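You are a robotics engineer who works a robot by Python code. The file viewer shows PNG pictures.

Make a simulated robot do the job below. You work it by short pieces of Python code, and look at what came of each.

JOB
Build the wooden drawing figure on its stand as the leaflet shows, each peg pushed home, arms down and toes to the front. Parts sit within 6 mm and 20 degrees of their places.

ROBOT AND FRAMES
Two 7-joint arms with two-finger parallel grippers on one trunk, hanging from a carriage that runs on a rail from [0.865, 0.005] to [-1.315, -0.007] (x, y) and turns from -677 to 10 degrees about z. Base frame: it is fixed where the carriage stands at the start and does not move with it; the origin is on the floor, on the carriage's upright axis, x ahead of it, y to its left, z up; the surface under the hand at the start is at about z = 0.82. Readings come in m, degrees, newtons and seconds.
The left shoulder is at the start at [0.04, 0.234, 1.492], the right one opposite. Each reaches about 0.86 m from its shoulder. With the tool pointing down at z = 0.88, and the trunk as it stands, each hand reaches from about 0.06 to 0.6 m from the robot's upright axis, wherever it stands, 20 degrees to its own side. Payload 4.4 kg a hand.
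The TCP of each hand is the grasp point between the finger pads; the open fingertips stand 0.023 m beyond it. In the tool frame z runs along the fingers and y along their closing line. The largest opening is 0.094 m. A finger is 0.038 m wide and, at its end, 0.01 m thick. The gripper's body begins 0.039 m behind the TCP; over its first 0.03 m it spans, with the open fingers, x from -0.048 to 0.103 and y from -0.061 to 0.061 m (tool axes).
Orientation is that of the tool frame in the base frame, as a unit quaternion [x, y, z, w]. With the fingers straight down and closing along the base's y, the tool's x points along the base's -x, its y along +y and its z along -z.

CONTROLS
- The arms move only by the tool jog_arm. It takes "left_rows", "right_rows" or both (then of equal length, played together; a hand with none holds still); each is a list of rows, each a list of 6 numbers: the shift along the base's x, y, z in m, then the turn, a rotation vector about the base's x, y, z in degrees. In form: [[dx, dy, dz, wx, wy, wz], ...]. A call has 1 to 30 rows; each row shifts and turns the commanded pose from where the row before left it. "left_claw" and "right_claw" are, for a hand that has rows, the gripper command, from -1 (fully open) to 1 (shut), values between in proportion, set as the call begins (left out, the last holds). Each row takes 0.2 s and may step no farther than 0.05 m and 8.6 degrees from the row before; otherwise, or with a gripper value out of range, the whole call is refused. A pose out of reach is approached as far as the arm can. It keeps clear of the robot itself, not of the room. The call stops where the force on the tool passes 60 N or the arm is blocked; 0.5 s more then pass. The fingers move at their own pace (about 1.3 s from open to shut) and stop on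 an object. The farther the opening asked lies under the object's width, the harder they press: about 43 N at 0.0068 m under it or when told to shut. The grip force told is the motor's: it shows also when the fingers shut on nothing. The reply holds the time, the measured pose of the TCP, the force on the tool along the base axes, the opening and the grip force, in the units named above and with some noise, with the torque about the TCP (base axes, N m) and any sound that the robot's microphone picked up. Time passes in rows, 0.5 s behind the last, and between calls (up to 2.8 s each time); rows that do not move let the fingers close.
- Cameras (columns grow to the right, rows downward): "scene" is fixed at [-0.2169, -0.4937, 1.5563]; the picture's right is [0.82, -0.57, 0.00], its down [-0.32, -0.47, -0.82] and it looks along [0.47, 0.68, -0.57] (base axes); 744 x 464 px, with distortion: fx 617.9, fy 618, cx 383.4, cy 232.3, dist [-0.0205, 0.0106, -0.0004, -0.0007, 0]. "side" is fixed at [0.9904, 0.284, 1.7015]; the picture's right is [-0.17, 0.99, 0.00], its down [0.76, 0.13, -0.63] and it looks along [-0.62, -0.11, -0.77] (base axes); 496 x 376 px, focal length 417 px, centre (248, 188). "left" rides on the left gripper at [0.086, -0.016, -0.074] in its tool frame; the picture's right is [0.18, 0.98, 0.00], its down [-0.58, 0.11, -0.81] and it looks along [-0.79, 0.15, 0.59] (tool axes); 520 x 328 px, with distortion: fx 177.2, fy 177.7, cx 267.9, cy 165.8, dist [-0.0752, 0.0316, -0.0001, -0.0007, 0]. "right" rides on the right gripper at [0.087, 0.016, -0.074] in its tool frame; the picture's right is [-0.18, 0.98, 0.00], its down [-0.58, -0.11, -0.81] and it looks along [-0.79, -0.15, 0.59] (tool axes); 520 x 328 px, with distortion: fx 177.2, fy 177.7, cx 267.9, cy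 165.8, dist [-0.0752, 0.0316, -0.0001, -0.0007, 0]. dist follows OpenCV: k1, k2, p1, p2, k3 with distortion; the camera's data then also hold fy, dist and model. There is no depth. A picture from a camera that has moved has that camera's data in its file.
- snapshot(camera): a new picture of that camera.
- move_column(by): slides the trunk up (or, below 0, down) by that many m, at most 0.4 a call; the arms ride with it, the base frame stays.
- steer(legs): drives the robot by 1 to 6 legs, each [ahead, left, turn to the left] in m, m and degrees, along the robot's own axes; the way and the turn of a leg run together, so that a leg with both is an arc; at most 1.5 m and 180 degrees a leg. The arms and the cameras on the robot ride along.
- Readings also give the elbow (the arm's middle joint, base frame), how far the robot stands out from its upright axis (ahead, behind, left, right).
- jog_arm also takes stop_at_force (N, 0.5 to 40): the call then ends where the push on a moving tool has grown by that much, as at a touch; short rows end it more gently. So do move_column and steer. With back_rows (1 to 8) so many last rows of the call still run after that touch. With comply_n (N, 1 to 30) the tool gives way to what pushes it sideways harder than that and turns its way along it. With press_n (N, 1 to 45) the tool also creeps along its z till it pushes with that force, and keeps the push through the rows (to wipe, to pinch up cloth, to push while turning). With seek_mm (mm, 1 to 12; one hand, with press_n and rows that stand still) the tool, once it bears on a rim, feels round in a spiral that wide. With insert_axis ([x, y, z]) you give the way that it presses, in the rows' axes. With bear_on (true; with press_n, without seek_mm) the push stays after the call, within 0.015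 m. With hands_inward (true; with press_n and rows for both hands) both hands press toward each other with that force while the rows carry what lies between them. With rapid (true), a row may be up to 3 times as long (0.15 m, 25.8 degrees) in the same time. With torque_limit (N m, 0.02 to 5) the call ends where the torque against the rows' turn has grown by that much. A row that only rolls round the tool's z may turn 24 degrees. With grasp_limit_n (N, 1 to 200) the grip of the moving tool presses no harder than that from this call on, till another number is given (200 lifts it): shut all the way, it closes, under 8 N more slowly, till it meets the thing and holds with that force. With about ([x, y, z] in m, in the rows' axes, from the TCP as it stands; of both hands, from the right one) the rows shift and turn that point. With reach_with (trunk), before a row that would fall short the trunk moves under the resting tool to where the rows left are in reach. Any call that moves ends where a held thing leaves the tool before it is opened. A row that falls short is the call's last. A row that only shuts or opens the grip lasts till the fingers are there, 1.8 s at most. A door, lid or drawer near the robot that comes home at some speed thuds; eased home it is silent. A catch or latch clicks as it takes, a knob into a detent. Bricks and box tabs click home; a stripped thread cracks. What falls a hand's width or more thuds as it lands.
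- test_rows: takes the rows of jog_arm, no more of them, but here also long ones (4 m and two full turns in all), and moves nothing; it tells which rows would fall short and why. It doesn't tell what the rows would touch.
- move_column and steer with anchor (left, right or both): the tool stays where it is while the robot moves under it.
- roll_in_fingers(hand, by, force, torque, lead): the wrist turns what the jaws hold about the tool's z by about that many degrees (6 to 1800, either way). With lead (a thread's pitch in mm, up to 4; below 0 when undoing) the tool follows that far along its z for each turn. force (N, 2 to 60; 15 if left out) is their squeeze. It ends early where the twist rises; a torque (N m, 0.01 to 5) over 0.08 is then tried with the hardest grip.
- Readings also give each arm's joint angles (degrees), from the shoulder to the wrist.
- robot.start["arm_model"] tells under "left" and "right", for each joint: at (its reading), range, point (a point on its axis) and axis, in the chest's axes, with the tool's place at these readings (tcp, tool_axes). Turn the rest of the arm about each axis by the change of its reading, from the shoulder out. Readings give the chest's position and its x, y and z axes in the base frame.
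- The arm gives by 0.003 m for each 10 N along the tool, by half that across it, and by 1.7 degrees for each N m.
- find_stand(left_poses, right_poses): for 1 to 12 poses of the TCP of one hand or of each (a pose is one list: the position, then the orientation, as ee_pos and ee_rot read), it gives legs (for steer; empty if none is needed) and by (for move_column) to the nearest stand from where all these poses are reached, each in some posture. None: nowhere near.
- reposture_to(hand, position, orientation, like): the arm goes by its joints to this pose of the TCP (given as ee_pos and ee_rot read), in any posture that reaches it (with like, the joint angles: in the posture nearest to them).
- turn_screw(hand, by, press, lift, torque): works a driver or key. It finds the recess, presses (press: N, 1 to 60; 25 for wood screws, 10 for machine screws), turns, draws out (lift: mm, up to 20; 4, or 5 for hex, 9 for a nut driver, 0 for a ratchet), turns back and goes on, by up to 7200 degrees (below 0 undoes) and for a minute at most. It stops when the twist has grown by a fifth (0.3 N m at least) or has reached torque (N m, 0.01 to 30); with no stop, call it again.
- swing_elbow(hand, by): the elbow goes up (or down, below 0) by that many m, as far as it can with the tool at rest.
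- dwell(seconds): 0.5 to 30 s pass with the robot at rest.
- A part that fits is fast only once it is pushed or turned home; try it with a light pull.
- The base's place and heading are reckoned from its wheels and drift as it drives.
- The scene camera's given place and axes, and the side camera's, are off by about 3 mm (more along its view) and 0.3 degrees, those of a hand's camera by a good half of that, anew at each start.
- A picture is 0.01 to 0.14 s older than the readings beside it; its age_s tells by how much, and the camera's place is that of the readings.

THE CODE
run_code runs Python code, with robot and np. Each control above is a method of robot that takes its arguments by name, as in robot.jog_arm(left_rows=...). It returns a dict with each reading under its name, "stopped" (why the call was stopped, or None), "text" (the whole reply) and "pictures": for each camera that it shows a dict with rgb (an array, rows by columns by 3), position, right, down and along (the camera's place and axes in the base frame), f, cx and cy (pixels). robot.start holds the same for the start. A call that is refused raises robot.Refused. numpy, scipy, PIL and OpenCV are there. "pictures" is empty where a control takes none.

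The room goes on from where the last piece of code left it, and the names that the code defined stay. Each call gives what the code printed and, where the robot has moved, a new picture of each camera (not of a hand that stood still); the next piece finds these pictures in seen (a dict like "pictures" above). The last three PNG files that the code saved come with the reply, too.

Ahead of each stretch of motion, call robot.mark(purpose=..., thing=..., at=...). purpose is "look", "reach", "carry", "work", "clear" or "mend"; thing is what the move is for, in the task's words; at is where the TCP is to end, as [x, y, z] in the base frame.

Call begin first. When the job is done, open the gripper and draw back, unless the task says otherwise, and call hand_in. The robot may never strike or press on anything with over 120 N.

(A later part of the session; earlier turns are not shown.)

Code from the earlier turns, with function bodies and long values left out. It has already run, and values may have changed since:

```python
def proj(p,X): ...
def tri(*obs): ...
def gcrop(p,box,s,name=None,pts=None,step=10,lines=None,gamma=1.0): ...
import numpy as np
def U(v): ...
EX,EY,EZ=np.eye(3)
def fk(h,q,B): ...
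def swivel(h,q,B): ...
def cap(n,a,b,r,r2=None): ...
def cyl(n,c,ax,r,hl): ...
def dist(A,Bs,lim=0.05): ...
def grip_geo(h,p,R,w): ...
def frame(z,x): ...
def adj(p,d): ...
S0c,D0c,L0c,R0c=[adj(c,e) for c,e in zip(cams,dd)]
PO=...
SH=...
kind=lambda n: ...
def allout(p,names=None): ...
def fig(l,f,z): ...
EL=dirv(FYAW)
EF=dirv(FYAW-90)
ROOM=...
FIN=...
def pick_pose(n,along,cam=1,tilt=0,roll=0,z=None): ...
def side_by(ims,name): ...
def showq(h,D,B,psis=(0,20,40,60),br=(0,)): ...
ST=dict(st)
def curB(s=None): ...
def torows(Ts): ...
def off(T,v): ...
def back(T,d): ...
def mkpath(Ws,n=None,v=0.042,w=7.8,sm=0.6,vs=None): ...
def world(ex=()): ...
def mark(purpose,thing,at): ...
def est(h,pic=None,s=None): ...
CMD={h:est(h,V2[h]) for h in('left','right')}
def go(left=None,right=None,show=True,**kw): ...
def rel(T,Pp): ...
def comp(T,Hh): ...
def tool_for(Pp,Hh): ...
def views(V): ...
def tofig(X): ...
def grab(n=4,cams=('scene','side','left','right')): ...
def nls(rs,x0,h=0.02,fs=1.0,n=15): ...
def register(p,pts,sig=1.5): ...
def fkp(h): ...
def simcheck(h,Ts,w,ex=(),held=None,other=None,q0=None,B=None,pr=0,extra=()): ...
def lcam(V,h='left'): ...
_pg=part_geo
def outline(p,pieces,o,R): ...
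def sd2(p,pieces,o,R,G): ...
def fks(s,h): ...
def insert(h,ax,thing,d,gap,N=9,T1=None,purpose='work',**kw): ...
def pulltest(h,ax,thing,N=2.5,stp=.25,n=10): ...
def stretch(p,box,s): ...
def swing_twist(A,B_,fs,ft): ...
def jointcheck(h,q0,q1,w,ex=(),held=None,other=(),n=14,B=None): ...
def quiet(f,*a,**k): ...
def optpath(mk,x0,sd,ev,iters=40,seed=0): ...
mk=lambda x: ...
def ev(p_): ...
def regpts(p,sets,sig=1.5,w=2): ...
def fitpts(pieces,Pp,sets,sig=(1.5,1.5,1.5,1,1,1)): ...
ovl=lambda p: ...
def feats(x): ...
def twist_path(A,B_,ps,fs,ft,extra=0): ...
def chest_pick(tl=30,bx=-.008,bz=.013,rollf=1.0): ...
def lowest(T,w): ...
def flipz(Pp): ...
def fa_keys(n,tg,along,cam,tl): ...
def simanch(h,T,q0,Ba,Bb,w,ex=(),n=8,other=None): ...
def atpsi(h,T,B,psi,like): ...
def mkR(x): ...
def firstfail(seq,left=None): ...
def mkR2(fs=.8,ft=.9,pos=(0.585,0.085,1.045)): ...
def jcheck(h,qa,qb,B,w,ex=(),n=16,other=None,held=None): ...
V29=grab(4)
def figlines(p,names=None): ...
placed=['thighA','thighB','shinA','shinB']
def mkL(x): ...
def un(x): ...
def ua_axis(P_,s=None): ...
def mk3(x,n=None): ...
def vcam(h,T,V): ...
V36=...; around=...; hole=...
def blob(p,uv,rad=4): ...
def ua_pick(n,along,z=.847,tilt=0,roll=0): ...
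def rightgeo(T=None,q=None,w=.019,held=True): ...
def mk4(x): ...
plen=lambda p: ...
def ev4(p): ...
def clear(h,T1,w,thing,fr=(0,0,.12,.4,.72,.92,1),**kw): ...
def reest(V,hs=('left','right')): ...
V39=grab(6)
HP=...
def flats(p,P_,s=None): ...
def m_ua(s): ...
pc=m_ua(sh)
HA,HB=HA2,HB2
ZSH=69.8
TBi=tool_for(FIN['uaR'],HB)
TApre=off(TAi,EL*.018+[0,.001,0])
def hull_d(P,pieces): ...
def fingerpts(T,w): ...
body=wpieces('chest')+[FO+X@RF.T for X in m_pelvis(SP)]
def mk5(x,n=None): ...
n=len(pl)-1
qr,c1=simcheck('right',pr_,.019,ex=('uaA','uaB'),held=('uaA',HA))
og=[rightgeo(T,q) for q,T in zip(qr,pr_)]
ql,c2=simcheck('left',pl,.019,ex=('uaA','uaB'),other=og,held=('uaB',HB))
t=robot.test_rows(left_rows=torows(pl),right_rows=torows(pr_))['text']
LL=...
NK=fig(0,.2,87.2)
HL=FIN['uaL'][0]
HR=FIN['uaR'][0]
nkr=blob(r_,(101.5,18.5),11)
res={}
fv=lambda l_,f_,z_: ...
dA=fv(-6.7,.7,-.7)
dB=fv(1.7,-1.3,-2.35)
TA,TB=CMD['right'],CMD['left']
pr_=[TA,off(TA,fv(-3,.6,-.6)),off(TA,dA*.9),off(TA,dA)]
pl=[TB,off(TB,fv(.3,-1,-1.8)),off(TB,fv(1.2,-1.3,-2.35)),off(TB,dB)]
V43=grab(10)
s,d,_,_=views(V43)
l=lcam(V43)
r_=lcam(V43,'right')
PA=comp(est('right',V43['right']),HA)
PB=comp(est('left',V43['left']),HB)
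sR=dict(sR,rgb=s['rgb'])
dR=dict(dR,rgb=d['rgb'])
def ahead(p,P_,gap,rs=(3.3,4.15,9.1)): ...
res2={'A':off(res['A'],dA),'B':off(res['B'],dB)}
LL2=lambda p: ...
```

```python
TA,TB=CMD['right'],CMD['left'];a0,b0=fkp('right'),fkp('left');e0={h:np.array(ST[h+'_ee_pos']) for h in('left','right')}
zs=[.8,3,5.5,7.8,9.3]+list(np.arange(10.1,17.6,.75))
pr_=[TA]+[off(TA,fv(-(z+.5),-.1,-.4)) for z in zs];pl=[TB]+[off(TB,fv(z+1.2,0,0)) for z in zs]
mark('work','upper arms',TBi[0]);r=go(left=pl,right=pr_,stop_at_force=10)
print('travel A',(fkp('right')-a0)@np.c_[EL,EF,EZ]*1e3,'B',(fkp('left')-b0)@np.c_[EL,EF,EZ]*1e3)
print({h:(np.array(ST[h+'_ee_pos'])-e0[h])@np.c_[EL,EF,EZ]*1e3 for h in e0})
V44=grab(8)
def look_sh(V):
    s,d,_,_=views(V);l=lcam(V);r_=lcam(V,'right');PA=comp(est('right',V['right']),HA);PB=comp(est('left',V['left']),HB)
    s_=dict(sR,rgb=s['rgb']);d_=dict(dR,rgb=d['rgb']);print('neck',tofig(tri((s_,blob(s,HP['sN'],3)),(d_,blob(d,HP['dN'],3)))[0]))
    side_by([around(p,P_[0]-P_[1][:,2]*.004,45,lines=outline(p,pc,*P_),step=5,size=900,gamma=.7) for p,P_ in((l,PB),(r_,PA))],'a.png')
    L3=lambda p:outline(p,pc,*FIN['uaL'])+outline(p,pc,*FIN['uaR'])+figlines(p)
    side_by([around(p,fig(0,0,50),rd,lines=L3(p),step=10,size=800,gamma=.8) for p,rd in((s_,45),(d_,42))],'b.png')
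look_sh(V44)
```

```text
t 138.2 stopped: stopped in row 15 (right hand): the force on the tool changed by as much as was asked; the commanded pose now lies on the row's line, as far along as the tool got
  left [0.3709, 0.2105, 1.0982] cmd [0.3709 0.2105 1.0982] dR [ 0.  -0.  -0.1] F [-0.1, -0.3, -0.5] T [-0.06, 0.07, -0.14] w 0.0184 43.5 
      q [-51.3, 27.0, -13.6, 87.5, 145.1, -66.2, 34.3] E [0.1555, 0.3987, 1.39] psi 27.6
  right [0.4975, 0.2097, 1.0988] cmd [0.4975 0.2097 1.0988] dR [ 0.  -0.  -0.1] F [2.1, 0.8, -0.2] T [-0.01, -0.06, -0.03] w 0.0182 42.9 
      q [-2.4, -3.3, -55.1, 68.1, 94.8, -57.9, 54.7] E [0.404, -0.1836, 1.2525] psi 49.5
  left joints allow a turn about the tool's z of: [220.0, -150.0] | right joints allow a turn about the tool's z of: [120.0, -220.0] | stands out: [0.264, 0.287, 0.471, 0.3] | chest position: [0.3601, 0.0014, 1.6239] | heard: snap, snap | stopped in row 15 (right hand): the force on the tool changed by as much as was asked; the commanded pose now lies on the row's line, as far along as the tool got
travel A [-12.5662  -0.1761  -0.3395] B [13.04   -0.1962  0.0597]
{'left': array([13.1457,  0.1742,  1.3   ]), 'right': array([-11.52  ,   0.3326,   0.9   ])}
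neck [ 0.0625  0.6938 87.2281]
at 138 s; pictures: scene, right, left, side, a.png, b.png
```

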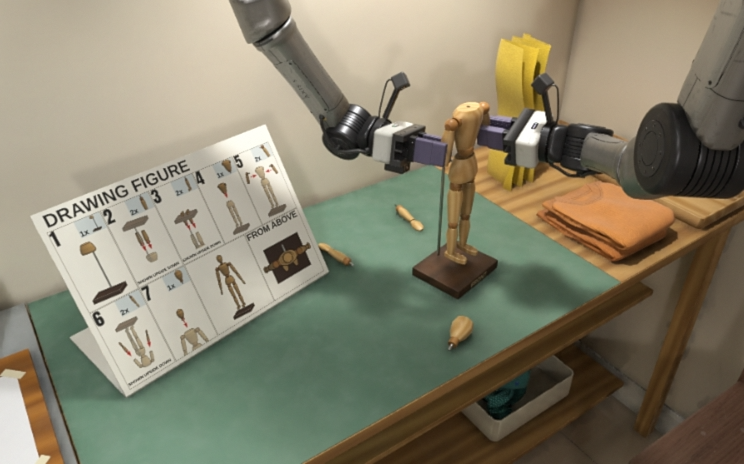

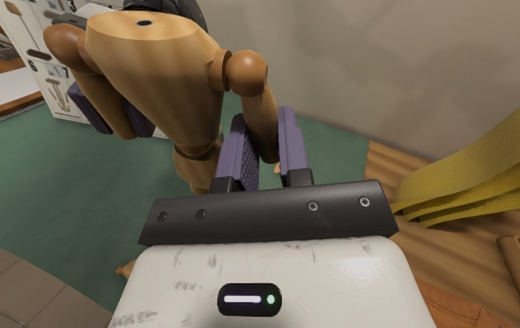

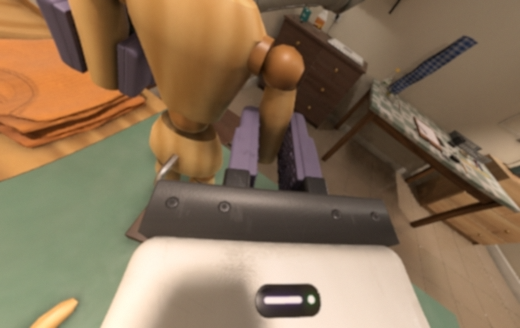

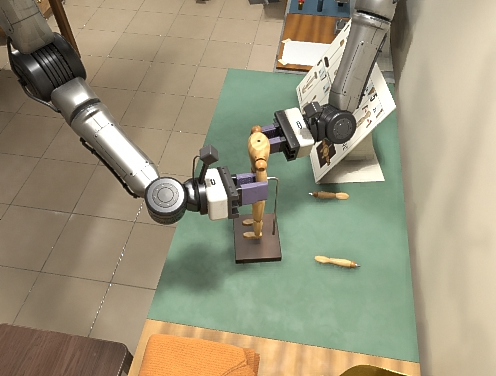

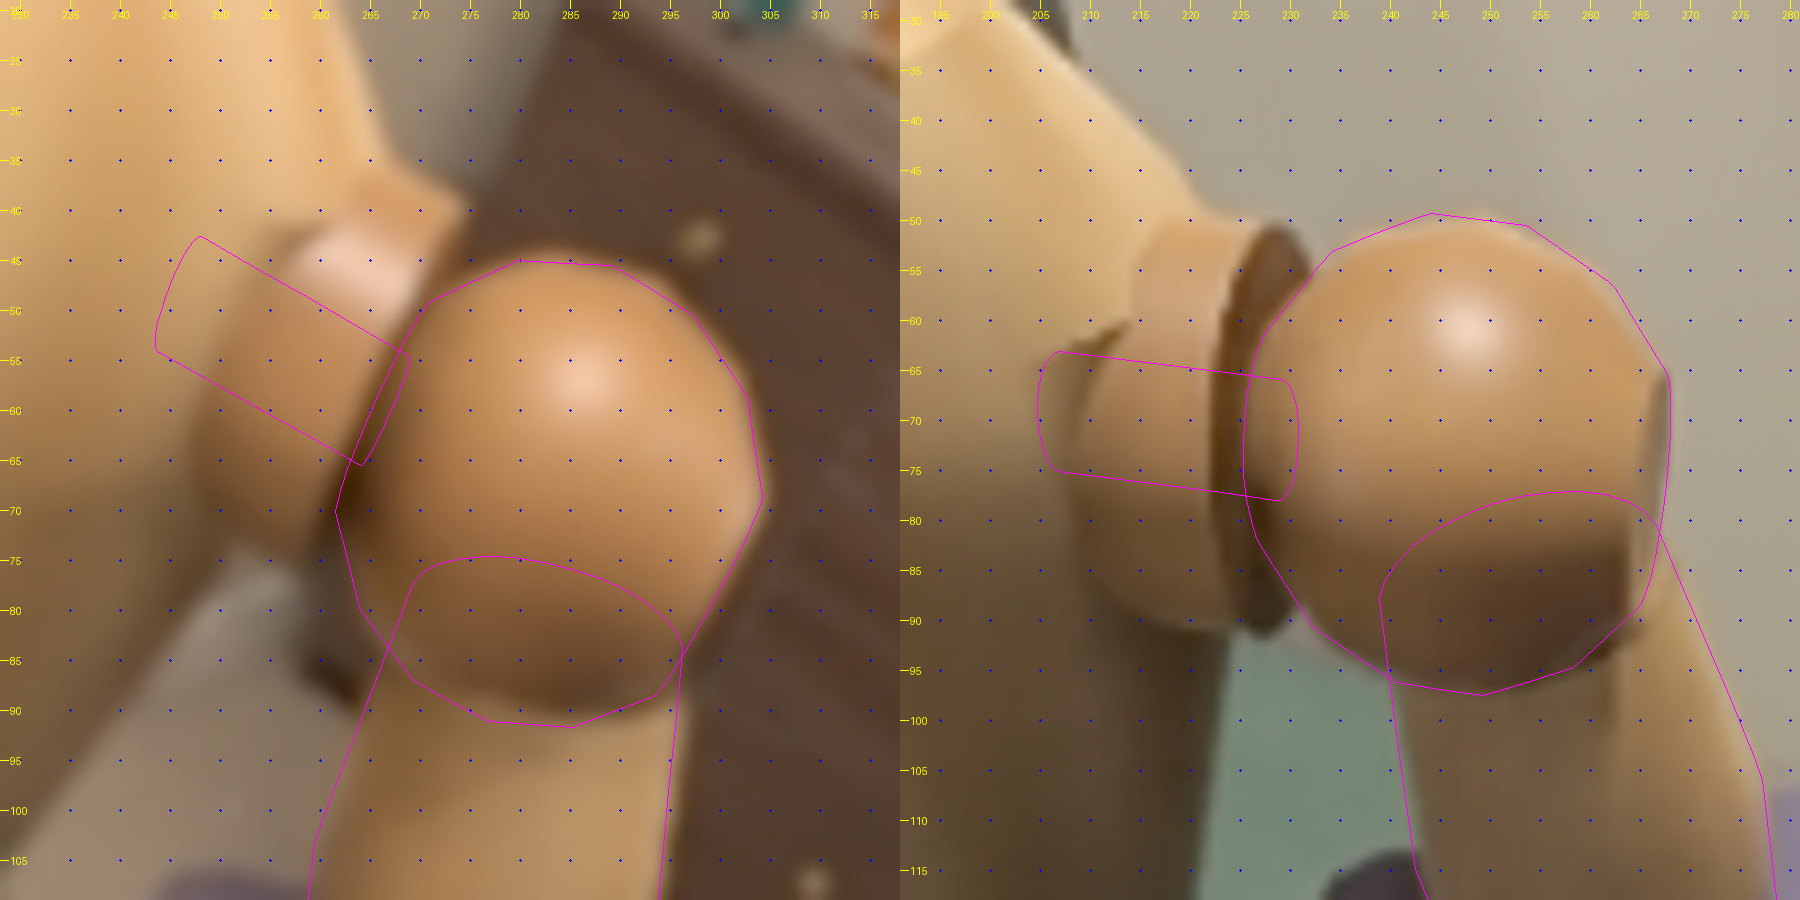

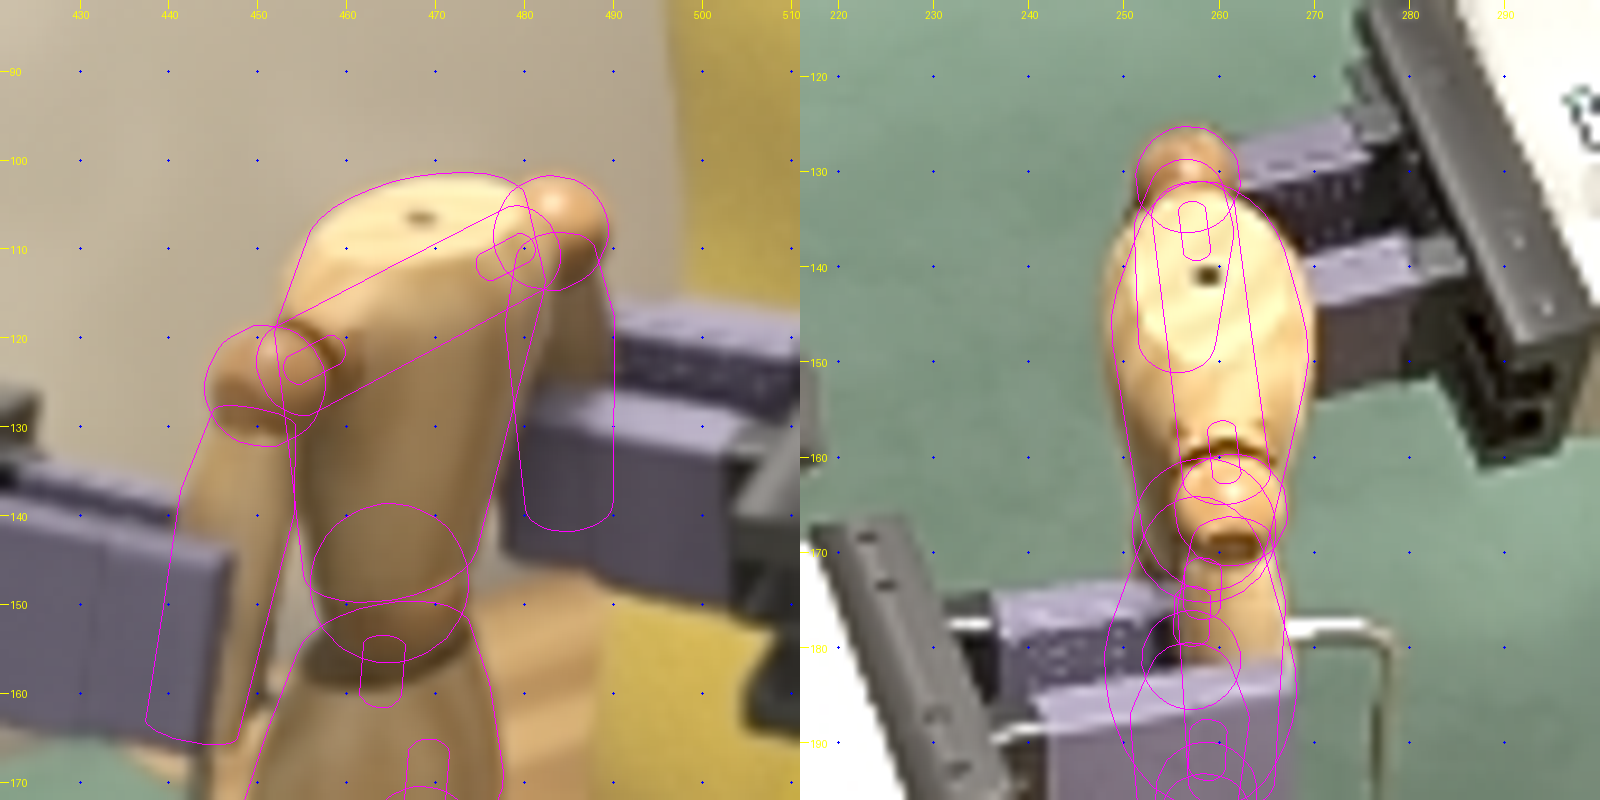

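```python
TA,TB=CMD['right'],CMD['left'];a0,b0=fkp('right'),fkp('left')
mark('work','upper arms (light pull)',TB[0])
r=go(left=[off(TB,fv(-.2*i,0,0)) for i in range(12)],right=[off(TA,fv(.2*i,0,0)) for i in range(12)],stop_at_force=3.0)
print('travel A',(fkp('right')-a0)@np.c_[EL,EF,EZ]*1e3,'B',(fkp('left')-b0)@np.c_[EL,EF,EZ]*1e3)
V45=grab(8);look_sh(V45)
```

```text
t 139.1 stopped: stopped in row 2 (left hand): the force on the tool changed by as much as was asked; the commanded pose now lies on the row's line, as far along as the tool got
  left [0.3709, 0.2105, 1.0982] cmd [0.3709 0.2105 1.0982] dR [ 0.  -0.1 -0.1] F [0.4, 0.2, -0.7] T [-0.08, 0.08, -0.13] w 0.0184 43.2 
      q [-51.5, 26.9, -13.4, 87.6, 145.1, -66.1, 34.0] E [0.1527, 0.3977, 1.3903] psi 27.4
  right [0.4975, 0.2097, 1.0988] cmd [0.4975 0.2097 1.0988] dR [-0.  0.  0.] F [-0.3, 0.5, -0.2] T [-0.02, -0.01, 0.0] w 0.0182 42.8 
      q [-2.3, -3.3, -55.1, 68.1, 94.8, -57.9, 54.7] E [0.4033, -0.1878, 1.2516] psi 49.5
  left joints allow a turn about the tool's z of: [220.0, -150.0] | right joints allow a turn about the tool's z of: [120.0, -220.0] | stands out: [0.264, 0.288, 0.47, 0.3] | chest position: [0.3601, 0.0014, 1.6238] | stopped in row 2 (left hand): the force on the tool changed by as much as was asked; the commanded pose now lies on the row's line, as far along as the tool got
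travel A [0.8929 0.2157 0.0719] B [-0.3153 -0.4674  0.1459]
neck [ 0.0741  0.7084 87.2327]
at 139 s; pictures: scene, side, a.png, b.png
```

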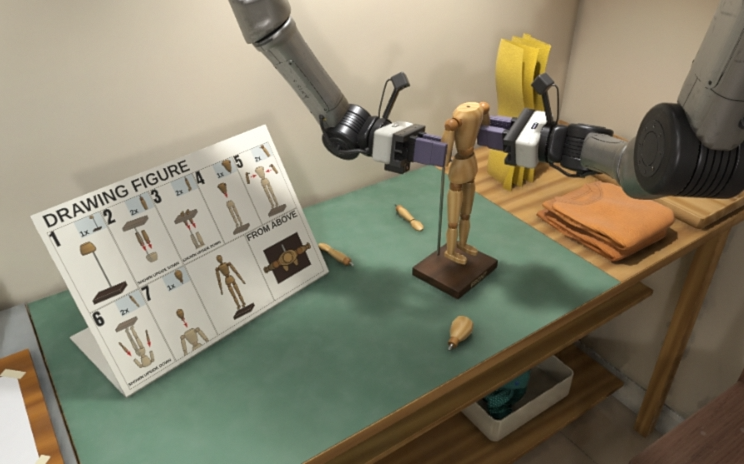

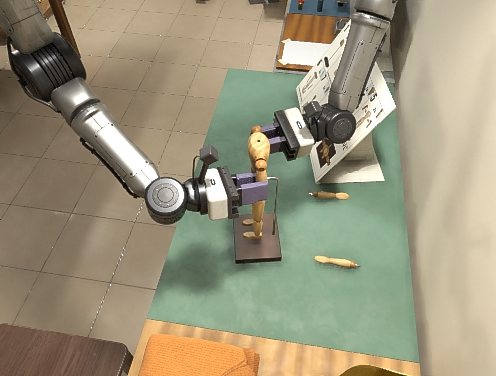

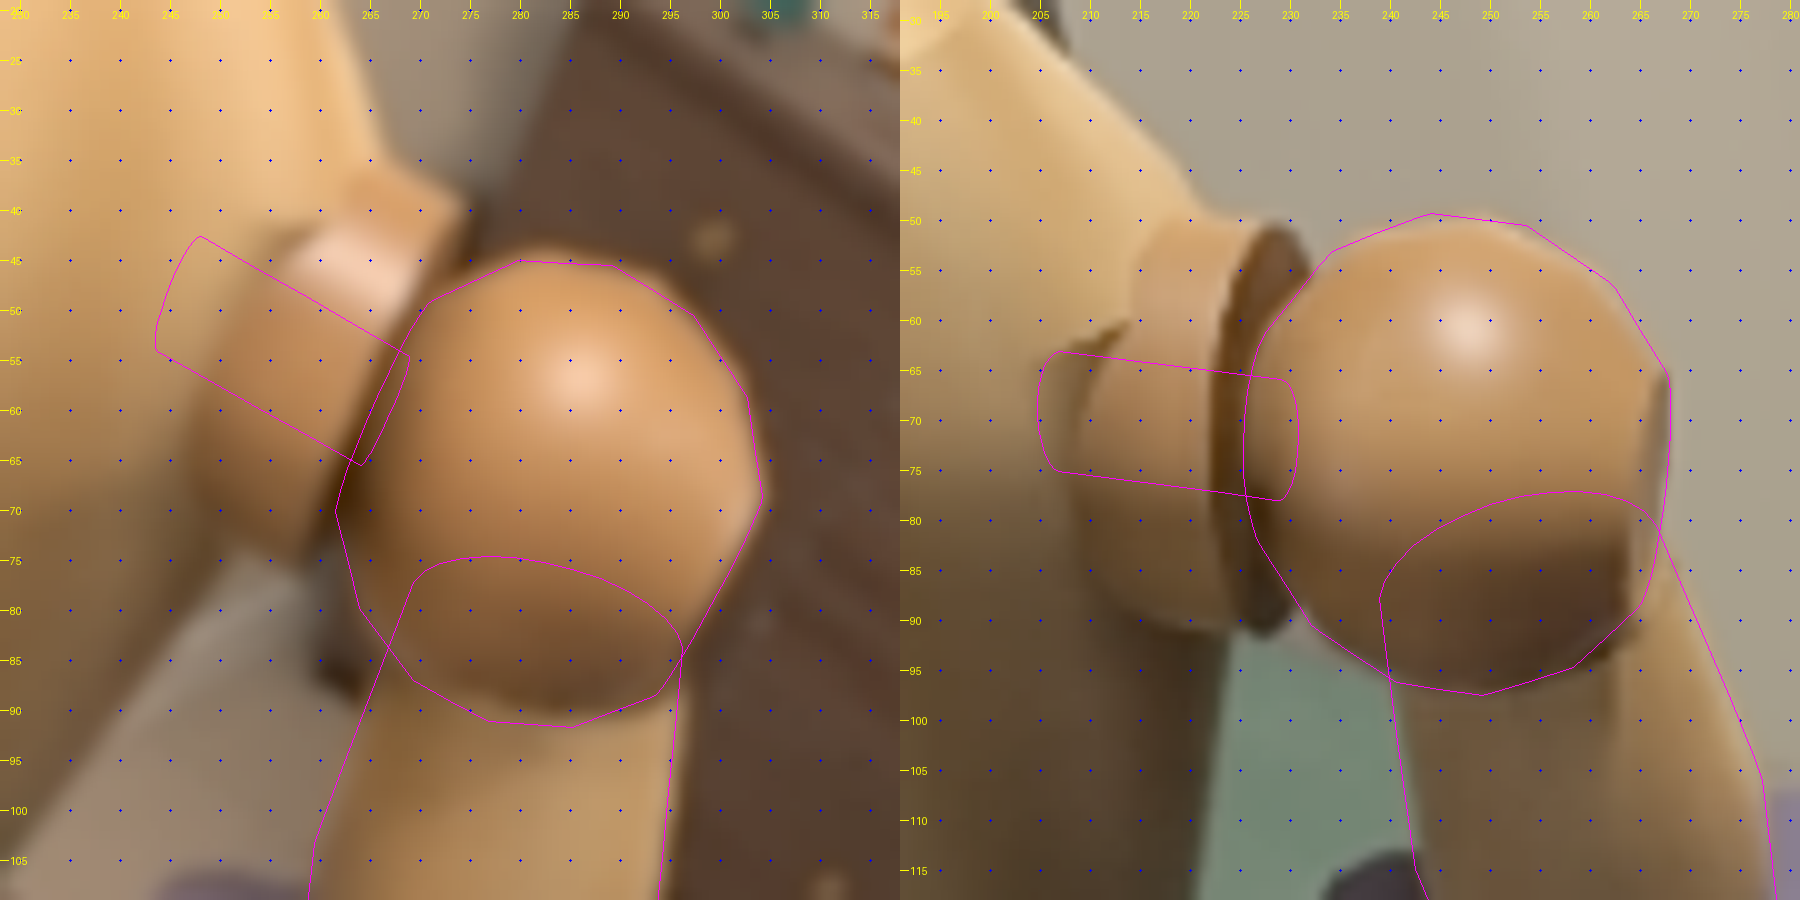

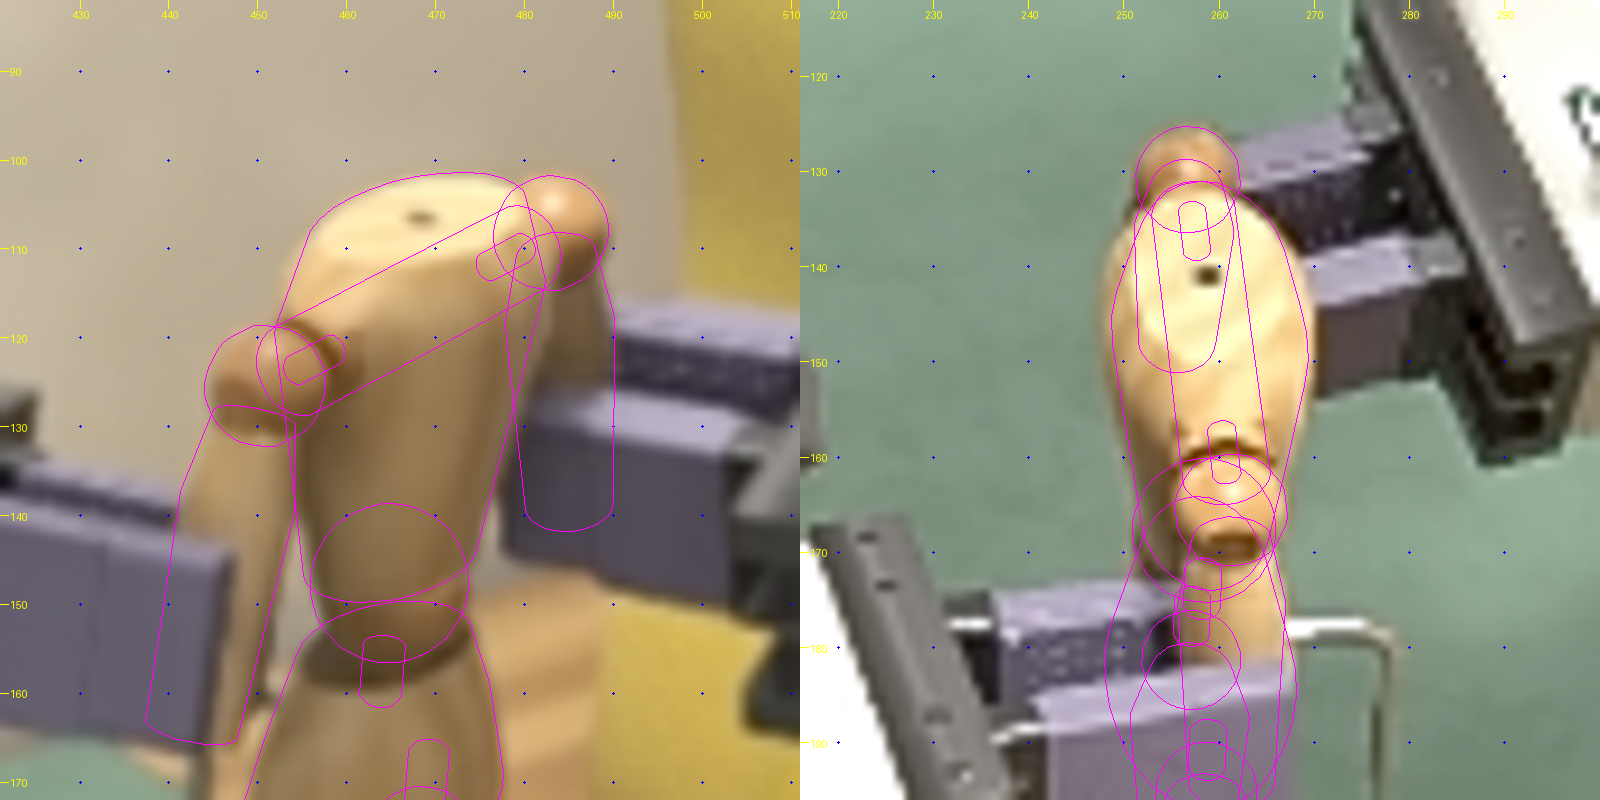

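```python
PO['uaA']=FIN['uaL'];PO['uaB']=FIN['uaR'];placed+=['uaA','uaB']
for k,u,sg in(('faL','uaL',1),('faR','uaR',-1)):
    c,dv=ua_axis(FIN[u]);FIN[k]=(c+dv*SH['ua'][6]*1e-3,frame(-dv,sg*EL));print(k,tofig(FIN[k][0]),FIN[k][1].T)
_pg_old=_pg
def _pg(n,o,R):
    if kind(n)=='ua':
        c,dv=ua_axis((o,R));b=o-R[:,2]*.0094;return [cap(n,b,c+dv*.021,.0108,.0105),cap(n,c+dv*.021,c+dv*.056,.0105,.009),cyl(n,c+dv*.0596,dv,.0088,.005)]
    return _pg_old(n,o,R)
print([g for g in ROOM if g[1]=='leaflet'])
lf=[g for g in ROOM if g[1]=='leaflet'][0]
def boxlines(p,g):
    c,R,h=g[2:5];Cn=np.array([[a,b,e] for a in(-1,1) for b in(-1,1) for e in(-1,1)]);P=c+(Cn*h)@R.T
    return [proj(p,np.linspace(P[i],P[j],12)) for i in range(8) for j in range(i) if np.abs(Cn[i]-Cn[j]).sum()==2]
s,d,_,_=views(V39);r36=lcam(V36,'right');l29=lcam(V29)
side_by([gcrop(s,(180,110,380,310),3.2,lines=boxlines(s,lf)+allout(s,['faA']),step=0),gcrop(D0c,(285,10,405,215),3.2,lines=boxlines(D0c,lf)+allout(D0c,['faA']),step=0),gcrop(l29,(300,0,460,130),4.5,lines=boxlines(l29,lf)+allout(l29,['faA']),step=0)],'a.png')
side_by([gcrop(S0c,(195,205,325,330),7,step=0),gcrop(r36,(150,0,215,100),8.7,step=0)],'b.png')
```

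```text
faL [62.6627  0.      6.9739] [[ 0.9435  0.2344  0.2343]
 [-0.2411  0.9705  0.    ]
 [-0.2273 -0.0565  0.9722]]
faR [-62.6627   0.3      6.9739] [[-0.9435 -0.2344  0.2343]
 [ 0.2411 -0.9705  0.    ]
 [ 0.2273  0.0565  0.9722]]
[('b', 'leaflet', array([0.0095, 0.3698, 0.9546]), array([[ 0.9748, -0.1123,  0.1925],
       [ 0.2229,  0.4802, -0.8484],
       [ 0.0029,  0.8699,  0.4932]]), array([0.2108, 0.1524, 0.002 ]))]
Traceback (most recent call last):
  File "code139", line 14, in <module>
    s,d,_,_=views(V39);r36=lcam(V36,'right');l29=lcam(V29)
                           ~~~~^^^^^^^^^^^^^
  File "code56", line 9, in lcam
    T_=est(h,V[h],V['st']);q=dict(V[h]);q['position']=T_[0]+T_[1]@MP[h];q['right'],q['down'],q['along']=(T_[1]@mount(h)[1]).T;return q
  File "code28", line 5, in est
    s=s or ST;p,R=pose(s,h);f=fk(h,s[h+'_joint angles'],curB(s));Ps=[p];Rs=[R,f['R']]
                              ~~^^^^^^^^^^^^^^^^^^^^^^^^^^^^^^^^
TypeError: 'int' object is not callable
at 139 s; pictures: none, as the robot has not moved
```

```python
import dis
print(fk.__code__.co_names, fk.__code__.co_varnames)
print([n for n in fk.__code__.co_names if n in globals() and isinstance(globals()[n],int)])
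ins=[i for i in dis.get_instructions(fk)]
for j,i in enumerate(ins):
    if i.argval=='sg': print([(x.opname,x.argval) for x in ins[max(0,j-3):j+8]])
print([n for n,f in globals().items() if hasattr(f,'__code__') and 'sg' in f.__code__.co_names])
```

```text
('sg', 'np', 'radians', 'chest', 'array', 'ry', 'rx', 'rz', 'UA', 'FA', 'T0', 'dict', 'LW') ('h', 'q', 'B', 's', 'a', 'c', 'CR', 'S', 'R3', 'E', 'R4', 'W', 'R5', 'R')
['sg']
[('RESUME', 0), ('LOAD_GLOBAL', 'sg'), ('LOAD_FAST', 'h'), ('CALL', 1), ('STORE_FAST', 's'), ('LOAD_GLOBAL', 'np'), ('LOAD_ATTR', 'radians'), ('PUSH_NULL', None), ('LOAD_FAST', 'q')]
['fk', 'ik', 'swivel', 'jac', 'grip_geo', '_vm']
at 139 s; pictures: none, as the robot has not moved
```

```python
sg=lambda h:1 if h=='left' else -1
for h in('left','right'): print(fkp(h),ST[h+'_ee_pos'],swivel(h,np.array(ST[h+'_joint angles']),curB()))
def allnames(c): return set(c.co_names).union(*[allnames(k) for k in c.co_consts if hasattr(k,'co_names')])
GL=sorted({n for f in list(globals().values()) if hasattr(f,'__code__') and getattr(f,'__globals__',None) is globals() for n in allnames(f.__code__) if n in globals() and len(n)<=4});print(GL)
s,d,_,_=views(V39);r36=lcam(V36,'right');l29=lcam(V29)
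side_by([gcrop(s,(180,110,380,310),3.2,lines=boxlines(s,lf)+allout(s,['faA']),step=0),gcrop(D0c,(285,10,405,215),3.2,lines=boxlines(D0c,lf)+allout(D0c,['faA']),step=0),gcrop(l29,(300,0,460,130),4.5,lines=boxlines(l29,lf)+allout(l29,['faA']),step=0)],'a.png')
side_by([gcrop(S0c,(195,205,325,330),7,step=0),gcrop(r36,(150,0,215,100),8.7,step=0)],'b.png')
```

```text
[0.3703 0.2104 1.097 ] [0.3709, 0.2105, 1.0982] 27.42256772375577
[0.4977 0.2097 1.0976] [0.4975, 0.2097, 1.0988] 49.4706509940183
['AL', 'AM', 'B0', 'B3', 'BB', 'BL', 'CAL', 'CMD', 'EF', 'EL', 'EX', 'EY', 'EZ', 'FA', 'FIN', 'FO', 'FYAW', 'HA', 'HB', 'HI', 'HIP', 'HP', 'HS2', 'I4', 'LO', 'LOG', 'LW', 'Lb', 'Lh', 'MOD', 'MP', 'MT', 'PA', 'PB', 'PH', 'PO', 'PS', 'P_', 'Pf', 'Pk', 'Pth', 'Q', 'RF', 'ROOM', 'Rb', 'Rot', 'Rv', 'S0c', 'SH', 'SP', 'ST', 'T', 'T0', 'TAp', 'TBg', 'TBi', 'TBp', 'TL', 'TR', 'TR0', 'Tci', 'Tl', 'Tpre', 'U', 'UA', 'ZS', 'ZT', '_B', '_a', '_d', '_pg', '_q4', '_t', '_vm', 'adj', 'back', 'blob', 'box', 'bs', 'c15', 'cam', 'camK', 'camR', 'cap', 'cd_', 'claw', 'comp', 'crop', 'cs_', 'curB', 'cv2', 'cyl', 'dR', 'dirv', 'dist', 'ell', 'est', 'ex', 'farc', 'fig', 'fk', 'fkp', 'go', 'hipl', 'hole', 'hp', 'hx', 'ik', 'io', 'jac', 'kind', 'lcam', 'loft', 'mark', 'ndi', 'nls', 'np', 'off', 'oth', 'pc', 'peg', 'perp', 'pl', 'plen', 'pose', 'pre', 'proj', 'qb', 'r33', 'r_', 'ray', 're', 'rel', 'res2', 'rim', 'ring', 'rx', 'ry', 'rz', 's0', 's15', 'sR', 'samp', 'sd2', 'sdf', 'sg', 'snap', 'spin', 'st', 'tri', 'upd', 'wrap', 'x', 'xfer']
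at 139 s; pictures: a.png, b.png
```

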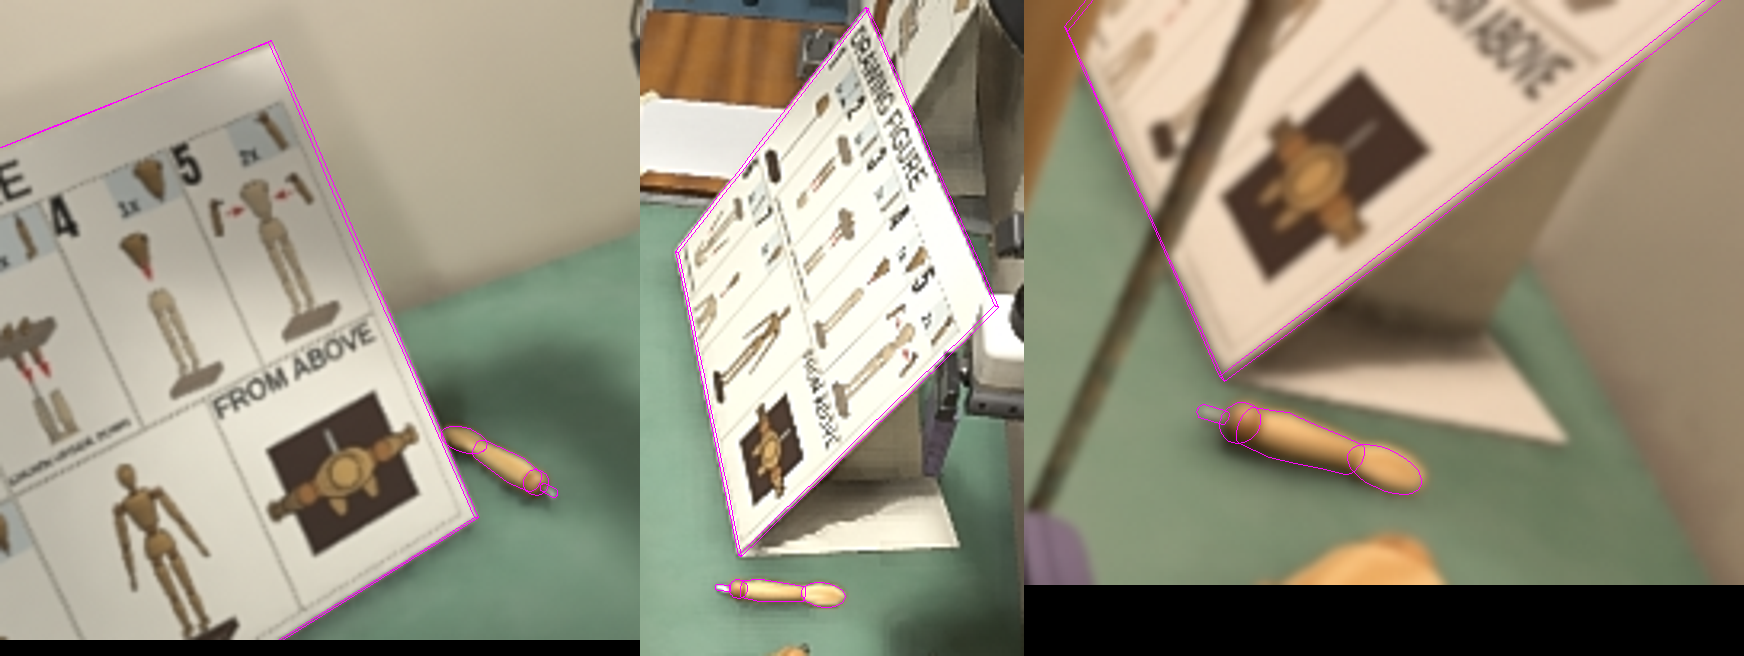

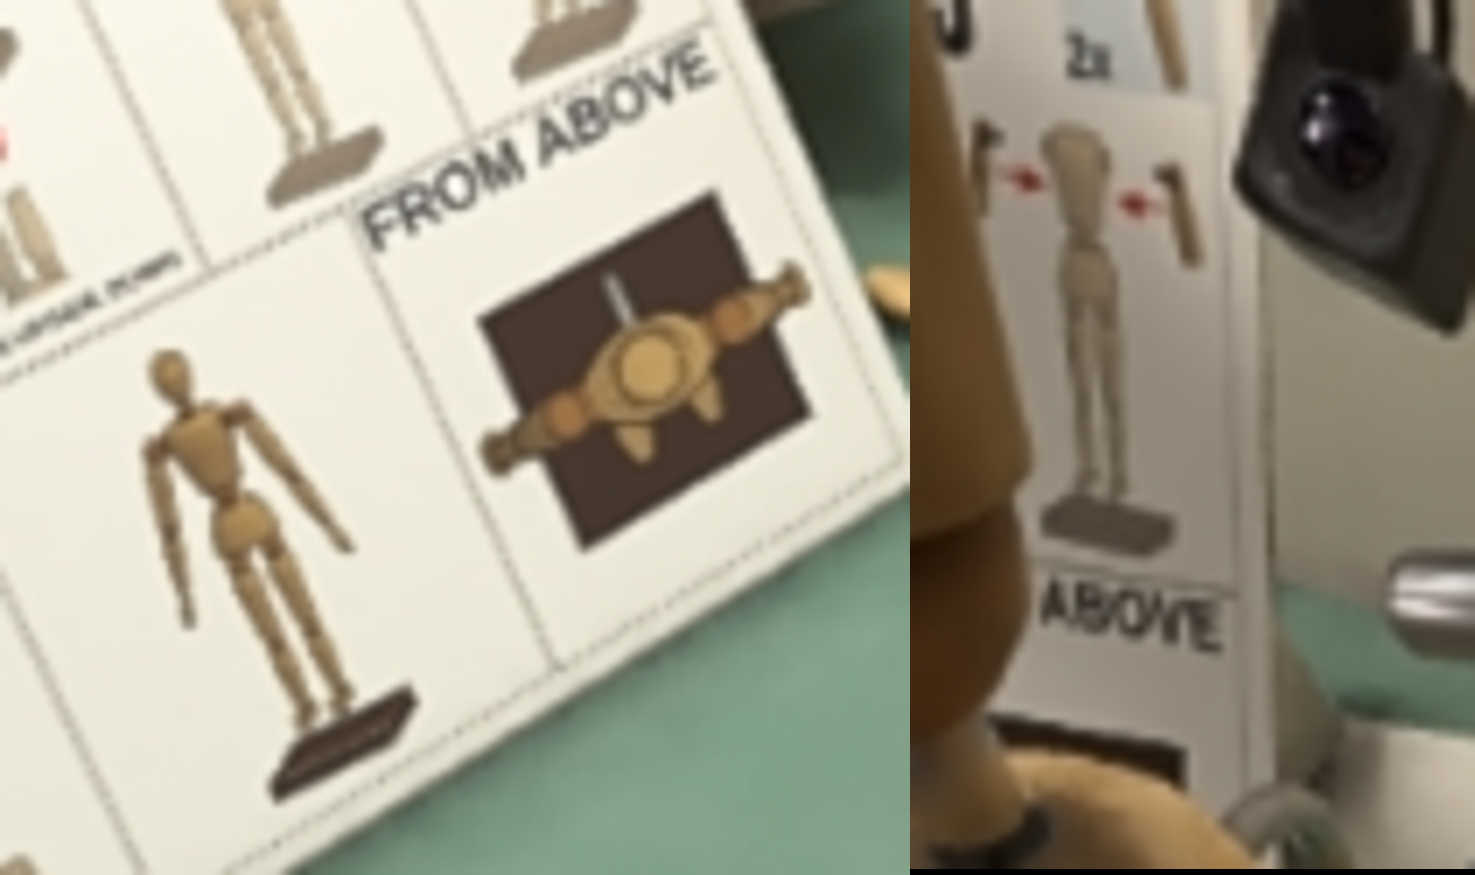

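```python
oth=rightgeo(CMD['right'],held=False);B3=curB()
def fa_pick(n,along,tl,ro,dz=0,cam=1):
    T_=pick_pose(n,along,cam=cam,tilt=tl,roll=ro,z=.85);z_=.85-lowest(T_,.028)+.0012+dz
    return pick_pose(n,along,cam=cam,tilt=tl,roll=ro,z=z_)
Wd=world(('faA',))
for al,tl,ro in((40,0,-7),(40,0,7),(35,-5,-7),(35,-5,-12),(35,-10,-12),(40,-10,-12),(30,-5,-12),(35,-10,-15),(35,-5,12),(35,-10,12),(40,-10,12),(40,-5,15)):
    Tp=fa_pick('faA',al,tl,ro);H_=rel(Tp,PO['faA']);Ti=tool_for(FIN['faL'],H_)
    print(al,tl,ro,'z',Tp[1][:,2].round(2),'thick at',((H_[0]-H_[1][:,2]*.0255)*1e3).round(1),dist(grip_geo('left',*Tp,.03),Wd),'| ins',Ti[1][:,2].round(2),dist(grip_geo('left',*Ti,.024),oth),dist(grip_geo('left',*Ti,.024),Wd))
```

```text
40 0 -7 z [-0.12 -0.02 -0.99] thick at [14.5  0.1 18.7] (0.006, 'body', 'leaflet') | ins [-0.92 -0.23 -0.31] (0.0045, 'rail', 'rail') (0.0209, 'tip', 'uaA')
40 0 7 z [ 0.12  0.02 -0.99] thick at [14.5 -0.1 18.7] (-0.0076, 'rail', 'leaflet') | ins [-0.84 -0.46 -0.3 ] (0.0157, 'rail', 'rail') (0.0209, 'tip', 'uaA')
35 -5 -7 z [-0.13  0.07 -0.99] thick at [ 9.4  0.2 19.6] (0.0064, 'rail', 'leaflet') | ins [-0.89 -0.22 -0.39] (-0.0021, 'rail', 'rail') (0.0151, 'tip', 'uaA')
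35 -5 -12 z [-0.22  0.06 -0.97] thick at [ 9.4  0.3 21.7] (0.0126, 'rail', 'leaflet') | ins [-0.91 -0.14 -0.39] (-0.0043, 'rail', 'rail') (0.0149, 'tip', 'uaA')
35 -10 -12 z [-0.23  0.14 -0.96] thick at [ 9.2  0.5 22.5] (0.0148, 'rail', 'leaflet') | ins [-0.88 -0.13 -0.46] (-0.0067, 'rail', 'rail') (0.0136, 'tip', 'uaA')
40 -10 -12 z [-0.23  0.14 -0.96] thick at [14.   0.8 21.7] (0.0134, 'rail', 'leaflet') | ins [-0.88 -0.13 -0.46] (-0.0044, 'rail', 'rail') (0.0183, 'tip', 'uaA')
30 -5 -12 z [-0.22  0.06 -0.97] thick at [ 4.4  0.2 22.1] (0.0131, 'rail', 'leaflet') | ins [-0.91 -0.14 -0.39] (-0.0057, 'rail', 'rail') (0.0102, 'tip', 'uaA')
35 -10 -15 z [-0.28  0.13 -0.95] thick at [ 9.2  0.6 23.8] (0.0194, 'rail', 'leaflet') | ins [-0.89 -0.08 -0.46] (-0.0051, 'rail', 'rail') (0.0135, 'tip', 'uaA')
35 -5 12 z [ 0.19  0.11 -0.97] thick at [ 9.4 -0.3 21.7] (-0.0064, 'rail', 'leaflet') | ins [-0.76 -0.53 -0.37] (0.0126, 'finger', 'finger') (0.0149, 'tip', 'uaA')
35 -10 12 z [ 0.18  0.2  -0.96] thick at [ 9.2 -0.5 22.5] (-0.0022, 'rail', 'leaflet') | ins [-0.73 -0.52 -0.45] (0.01, 'finger', 'finger') (0.0136, 'tip', 'uaA')
40 -10 12 z [ 0.18  0.2  -0.96] thick at [14.  -0.8 21.7] (-0.0038, 'rail', 'leaflet') | ins [-0.73 -0.52 -0.45] (0.0149, 'finger', 'finger') (0.0183, 'tip', 'uaA')
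40 -5 15 z [ 0.24  0.12 -0.96] thick at [14.3 -0.6 22.6] (-0.0071, 'rail', 'leaflet') | ins [-0.73 -0.57 -0.37] (0.0175, 'tip', 'finger') (0.0196, 'tip', 'uaA')
at 139 s; pictures: none, as the robot has not moved
```

```python
for n in('faA','faB'):
  Wd=world((n,))
  for al,tl,ro in(((43,0,-4),(46,0,-4),(46,0,-2),(46,3,-4),(46,3,-2),(49,0,-3),(46,-3,-3)) if n=='faA' else ((43,0,0),(46,0,0),(46,0,4),(46,0,-4))):
    Tp=fa_pick(n,al,tl,ro);H_=rel(Tp,PO[n]);Ti=tool_for(FIN['faL'],H_)
    To=off(Tp,[.008,.001,0])
    print(n,al,tl,ro,'thick at',((H_[0]-H_[1][:,2]*.0255)*1e3).round(1),dist(grip_geo('left',*To,.042),Wd),'| ins',Ti[1][:,2].round(2),dist(grip_geo('left',*Ti,.024),oth),dist(grip_geo('left',*Ti,.024),Wd))
    showq('left',{'i':Ti},B3,psis=(45,60,75,90))
```

```text
faA 43 0 -4 thick at [17.4  0.1 17.5] (0.0101, 'body', 'leaflet') | ins [-0.91 -0.28 -0.31] (0.0075, 'rail', 'rail') (0.0239, 'tip', 'uaA')
i         |    0   26  -37   73   72 -115   41 y0.39 |    7   32  -53   73   84 -106   43 y0.42 |   16   36  -71   73   96  -96   43 y0.44 |   27   37  -90   73  107  -87   41 y0.44
faA 46 0 -4 thick at [20.4  0.1 17.5] (0.0099, 'body', 'leaflet') | ins [-0.91 -0.28 -0.31] (0.0105, 'rail', 'rail') (0.0268, 'tip', 'uaA')
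i         |    1   26  -37   72   72 -115   41 y0.39 |    7   32  -53   72   84 -106   43 y0.42 |   16   36  -71   72   96  -96   43 y0.43 |   27   37  -89   72  107  -87   41 y0.44
faA 46 0 -2 thick at [20.4  0.1 16.7] (0.0071, 'body', 'leaflet') | ins [-0.9  -0.32 -0.31] (0.0106, 'rail', 'rail') (0.0269, 'tip', 'uaA')
i         |    0   27  -37   73   73 -114   41 y0.39 |    7   32  -53   73   86 -104   43 y0.42 |   16   36  -71   73   97  -95   42 y0.44 |   26   38  -90   73  109  -86   40 y0.44
faA 46 3 -4 thick at [20.5  0.  19.6] (0.0101, 'body', 'leaflet') | ins [-0.92 -0.29 -0.26] (0.0138, 'rail', 'rail') (0.0272, 'tip', 'uaA')
i         |    2   25  -38   69   73 -117   40 y0.38 |    8   31  -54   69   86 -108   41 y0.41 |   17   34  -71   69   98  -98   41 y0.43 |   27   36  -90   69  109  -90   39 y0.43
faA 46 3 -2 thick at [20.5  0.  18.7] (0.0075, 'body', 'leaflet') | ins [-0.91 -0.32 -0.26] (0.0141, 'rail', 'rail') (0.0272, 'tip', 'uaA')
i         |    1   26  -38   70   75 -115   40 y0.38 |    8   31  -54   70   87 -106   41 y0.41 |   16   35  -71   70   99  -97   41 y0.43 |   26   36  -90   70  111  -88   38 y0.44
faA 49 0 -3 thick at [23.4  0.1 17.1] (0.0087, 'body', 'leaflet') | ins [-0.9  -0.3  -0.31] (0.0135, 'rail', 'rail') (0.0298, 'tip', 'uaA')
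i         |    1   26  -37   72   72 -114   40 y0.39 |    7   32  -53   72   85 -105   42 y0.41 |   16   36  -71   72   96  -95   42 y0.43 |   26   37  -89   72  108  -86   40 y0.44
faA 46 -3 -3 thick at [20.3  0.1 17. ] (0.0088, 'body', 'leaflet') | ins [-0.89 -0.29 -0.36] (0.0076, 'rail', 'rail') (0.0263, 'tip', 'uaA')
i         |    0   27  -37   75   71 -113   42 y0.39 |    7   33  -53   75   83 -103   44 y0.42 |   16   37  -70   75   95  -93   44 y0.44 |   27   39  -89   75  106  -84   42 y0.45
faB 43 0 0 thick at [17.4 -0.  15.3] (0.05, None, None) | ins [-0.91 -0.27 -0.31] (0.0069, 'rail', 'rail') (0.0239, 'tip', 'uaA')
i         |    0   26  -37   74   71 -115   41 y0.39 |    7   32  -53   74   84 -106   43 y0.42 |   16   36  -71   74   95  -96   43 y0.44 |   27   37  -90   74  107  -87   41 y0.44
faB 46 0 0 thick at [20.4  0.  15.3] (0.05, None, None) | ins [-0.91 -0.27 -0.31] (0.0098, 'rail', 'rail') (0.0269, 'tip', 'uaA')
i         |    0   26  -38   73   71 -115   40 y0.39 |    7   32  -53   73   83 -106   43 y0.41 |   16   36  -71   73   95  -96   43 y0.43 |   26   37  -90   73  107  -87   41 y0.44
faB 46 0 4 thick at [20.4 -0.1 17. ] (0.05, None, None) | ins [-0.89 -0.34 -0.31] (0.0106, 'rail', 'rail') (0.0268, 'tip', 'uaA')
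i         |    0   27  -37   73   74 -113   41 y0.39 |    7   33  -53   73   86 -103   42 y0.42 |   16   37  -71   73   98  -94   42 y0.44 |   26   38  -90   73  110  -84   39 y0.45
faB 46 0 -4 thick at [20.4  0.1 17. ] (0.05, None, None) | ins [-0.93 -0.2  -0.31] (0.007, 'body', 'body') (0.0268, 'tip', 'uaA')
i         |    1   25  -38   73   68 -118   40 y0.38 |    8   31  -54   73   81 -108   43 y0.41 |   17   34  -71   73   92  -99   43 y0.43 |   27   36  -90   73  104  -90   42 y0.43
at 139 s; pictures: none, as the robot has not moved
```

```python
Lb=back(CMD['left'],.035)
print([round(hull_d(fingerpts(back(CMD['left'],z_),.025),body).min()*1e3,1) for z_ in(0,.005,.01,.02)])
r=clear('left',Lb,.025,'upper arm')
V46=grab(8);reest(V46,('left',))
s,d,_,_=views(V46);l=lcam(V46);r_=lcam(V46,'right');s_=dict(sR,rgb=s['rgb']);d_=dict(dR,rgb=d['rgb'])
side_by([around(s_,fig(-30,0,40),35,lines=figlines(s_),gamma=.8),gcrop(l,(170,0,330,160),3.75,lines=figlines(l),gamma=.7),gcrop(r_,(30,0,190,160),3.75,lines=figlines(r_),gamma=.7)],'a.png')
```

```text
[np.float64(6.7), np.float64(8.8), np.float64(12.2), np.float64(19.8)]
t 141.2 stopped: None
  left [0.3545, 0.2417, 1.0973] cmd [0.3538 0.241  1.0983] dR [ 0.  -0.   0.1] F [0.2, 0.6, 0.3] T [0.03, 0.02, 0.0] w 0.0256 0.1 
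      q [-53.0, 28.4, -11.2, 84.9, 146.7, -70.6, 32.7] E [0.1516, 0.4083, 1.4005] psi 26.6
  right [0.4976, 0.2098, 1.0988] cmd [0.4975 0.2097 1.0988] dR [ 0.  -0.   0.2] F [0.1, 1.1, 0.6] T [0.01, -0.01, 0.02] w 0.0182 43.2 
      q [-2.3, -3.3, -55.1, 68.1, 94.8, -57.9, 54.7] E [0.4033, -0.1878, 1.2516] psi 49.5
  left joints allow a turn about the tool's z of: [220.0, -150.0] | stands out: [0.264, 0.29, 0.48, 0.3] | chest position: [0.3601, 0.0015, 1.6238]
left off [ 0.0005  0.     -0.0001] [ 0.01   -0.0374  0.065 ]
at 141 s; pictures: scene, left, side, a.png
```

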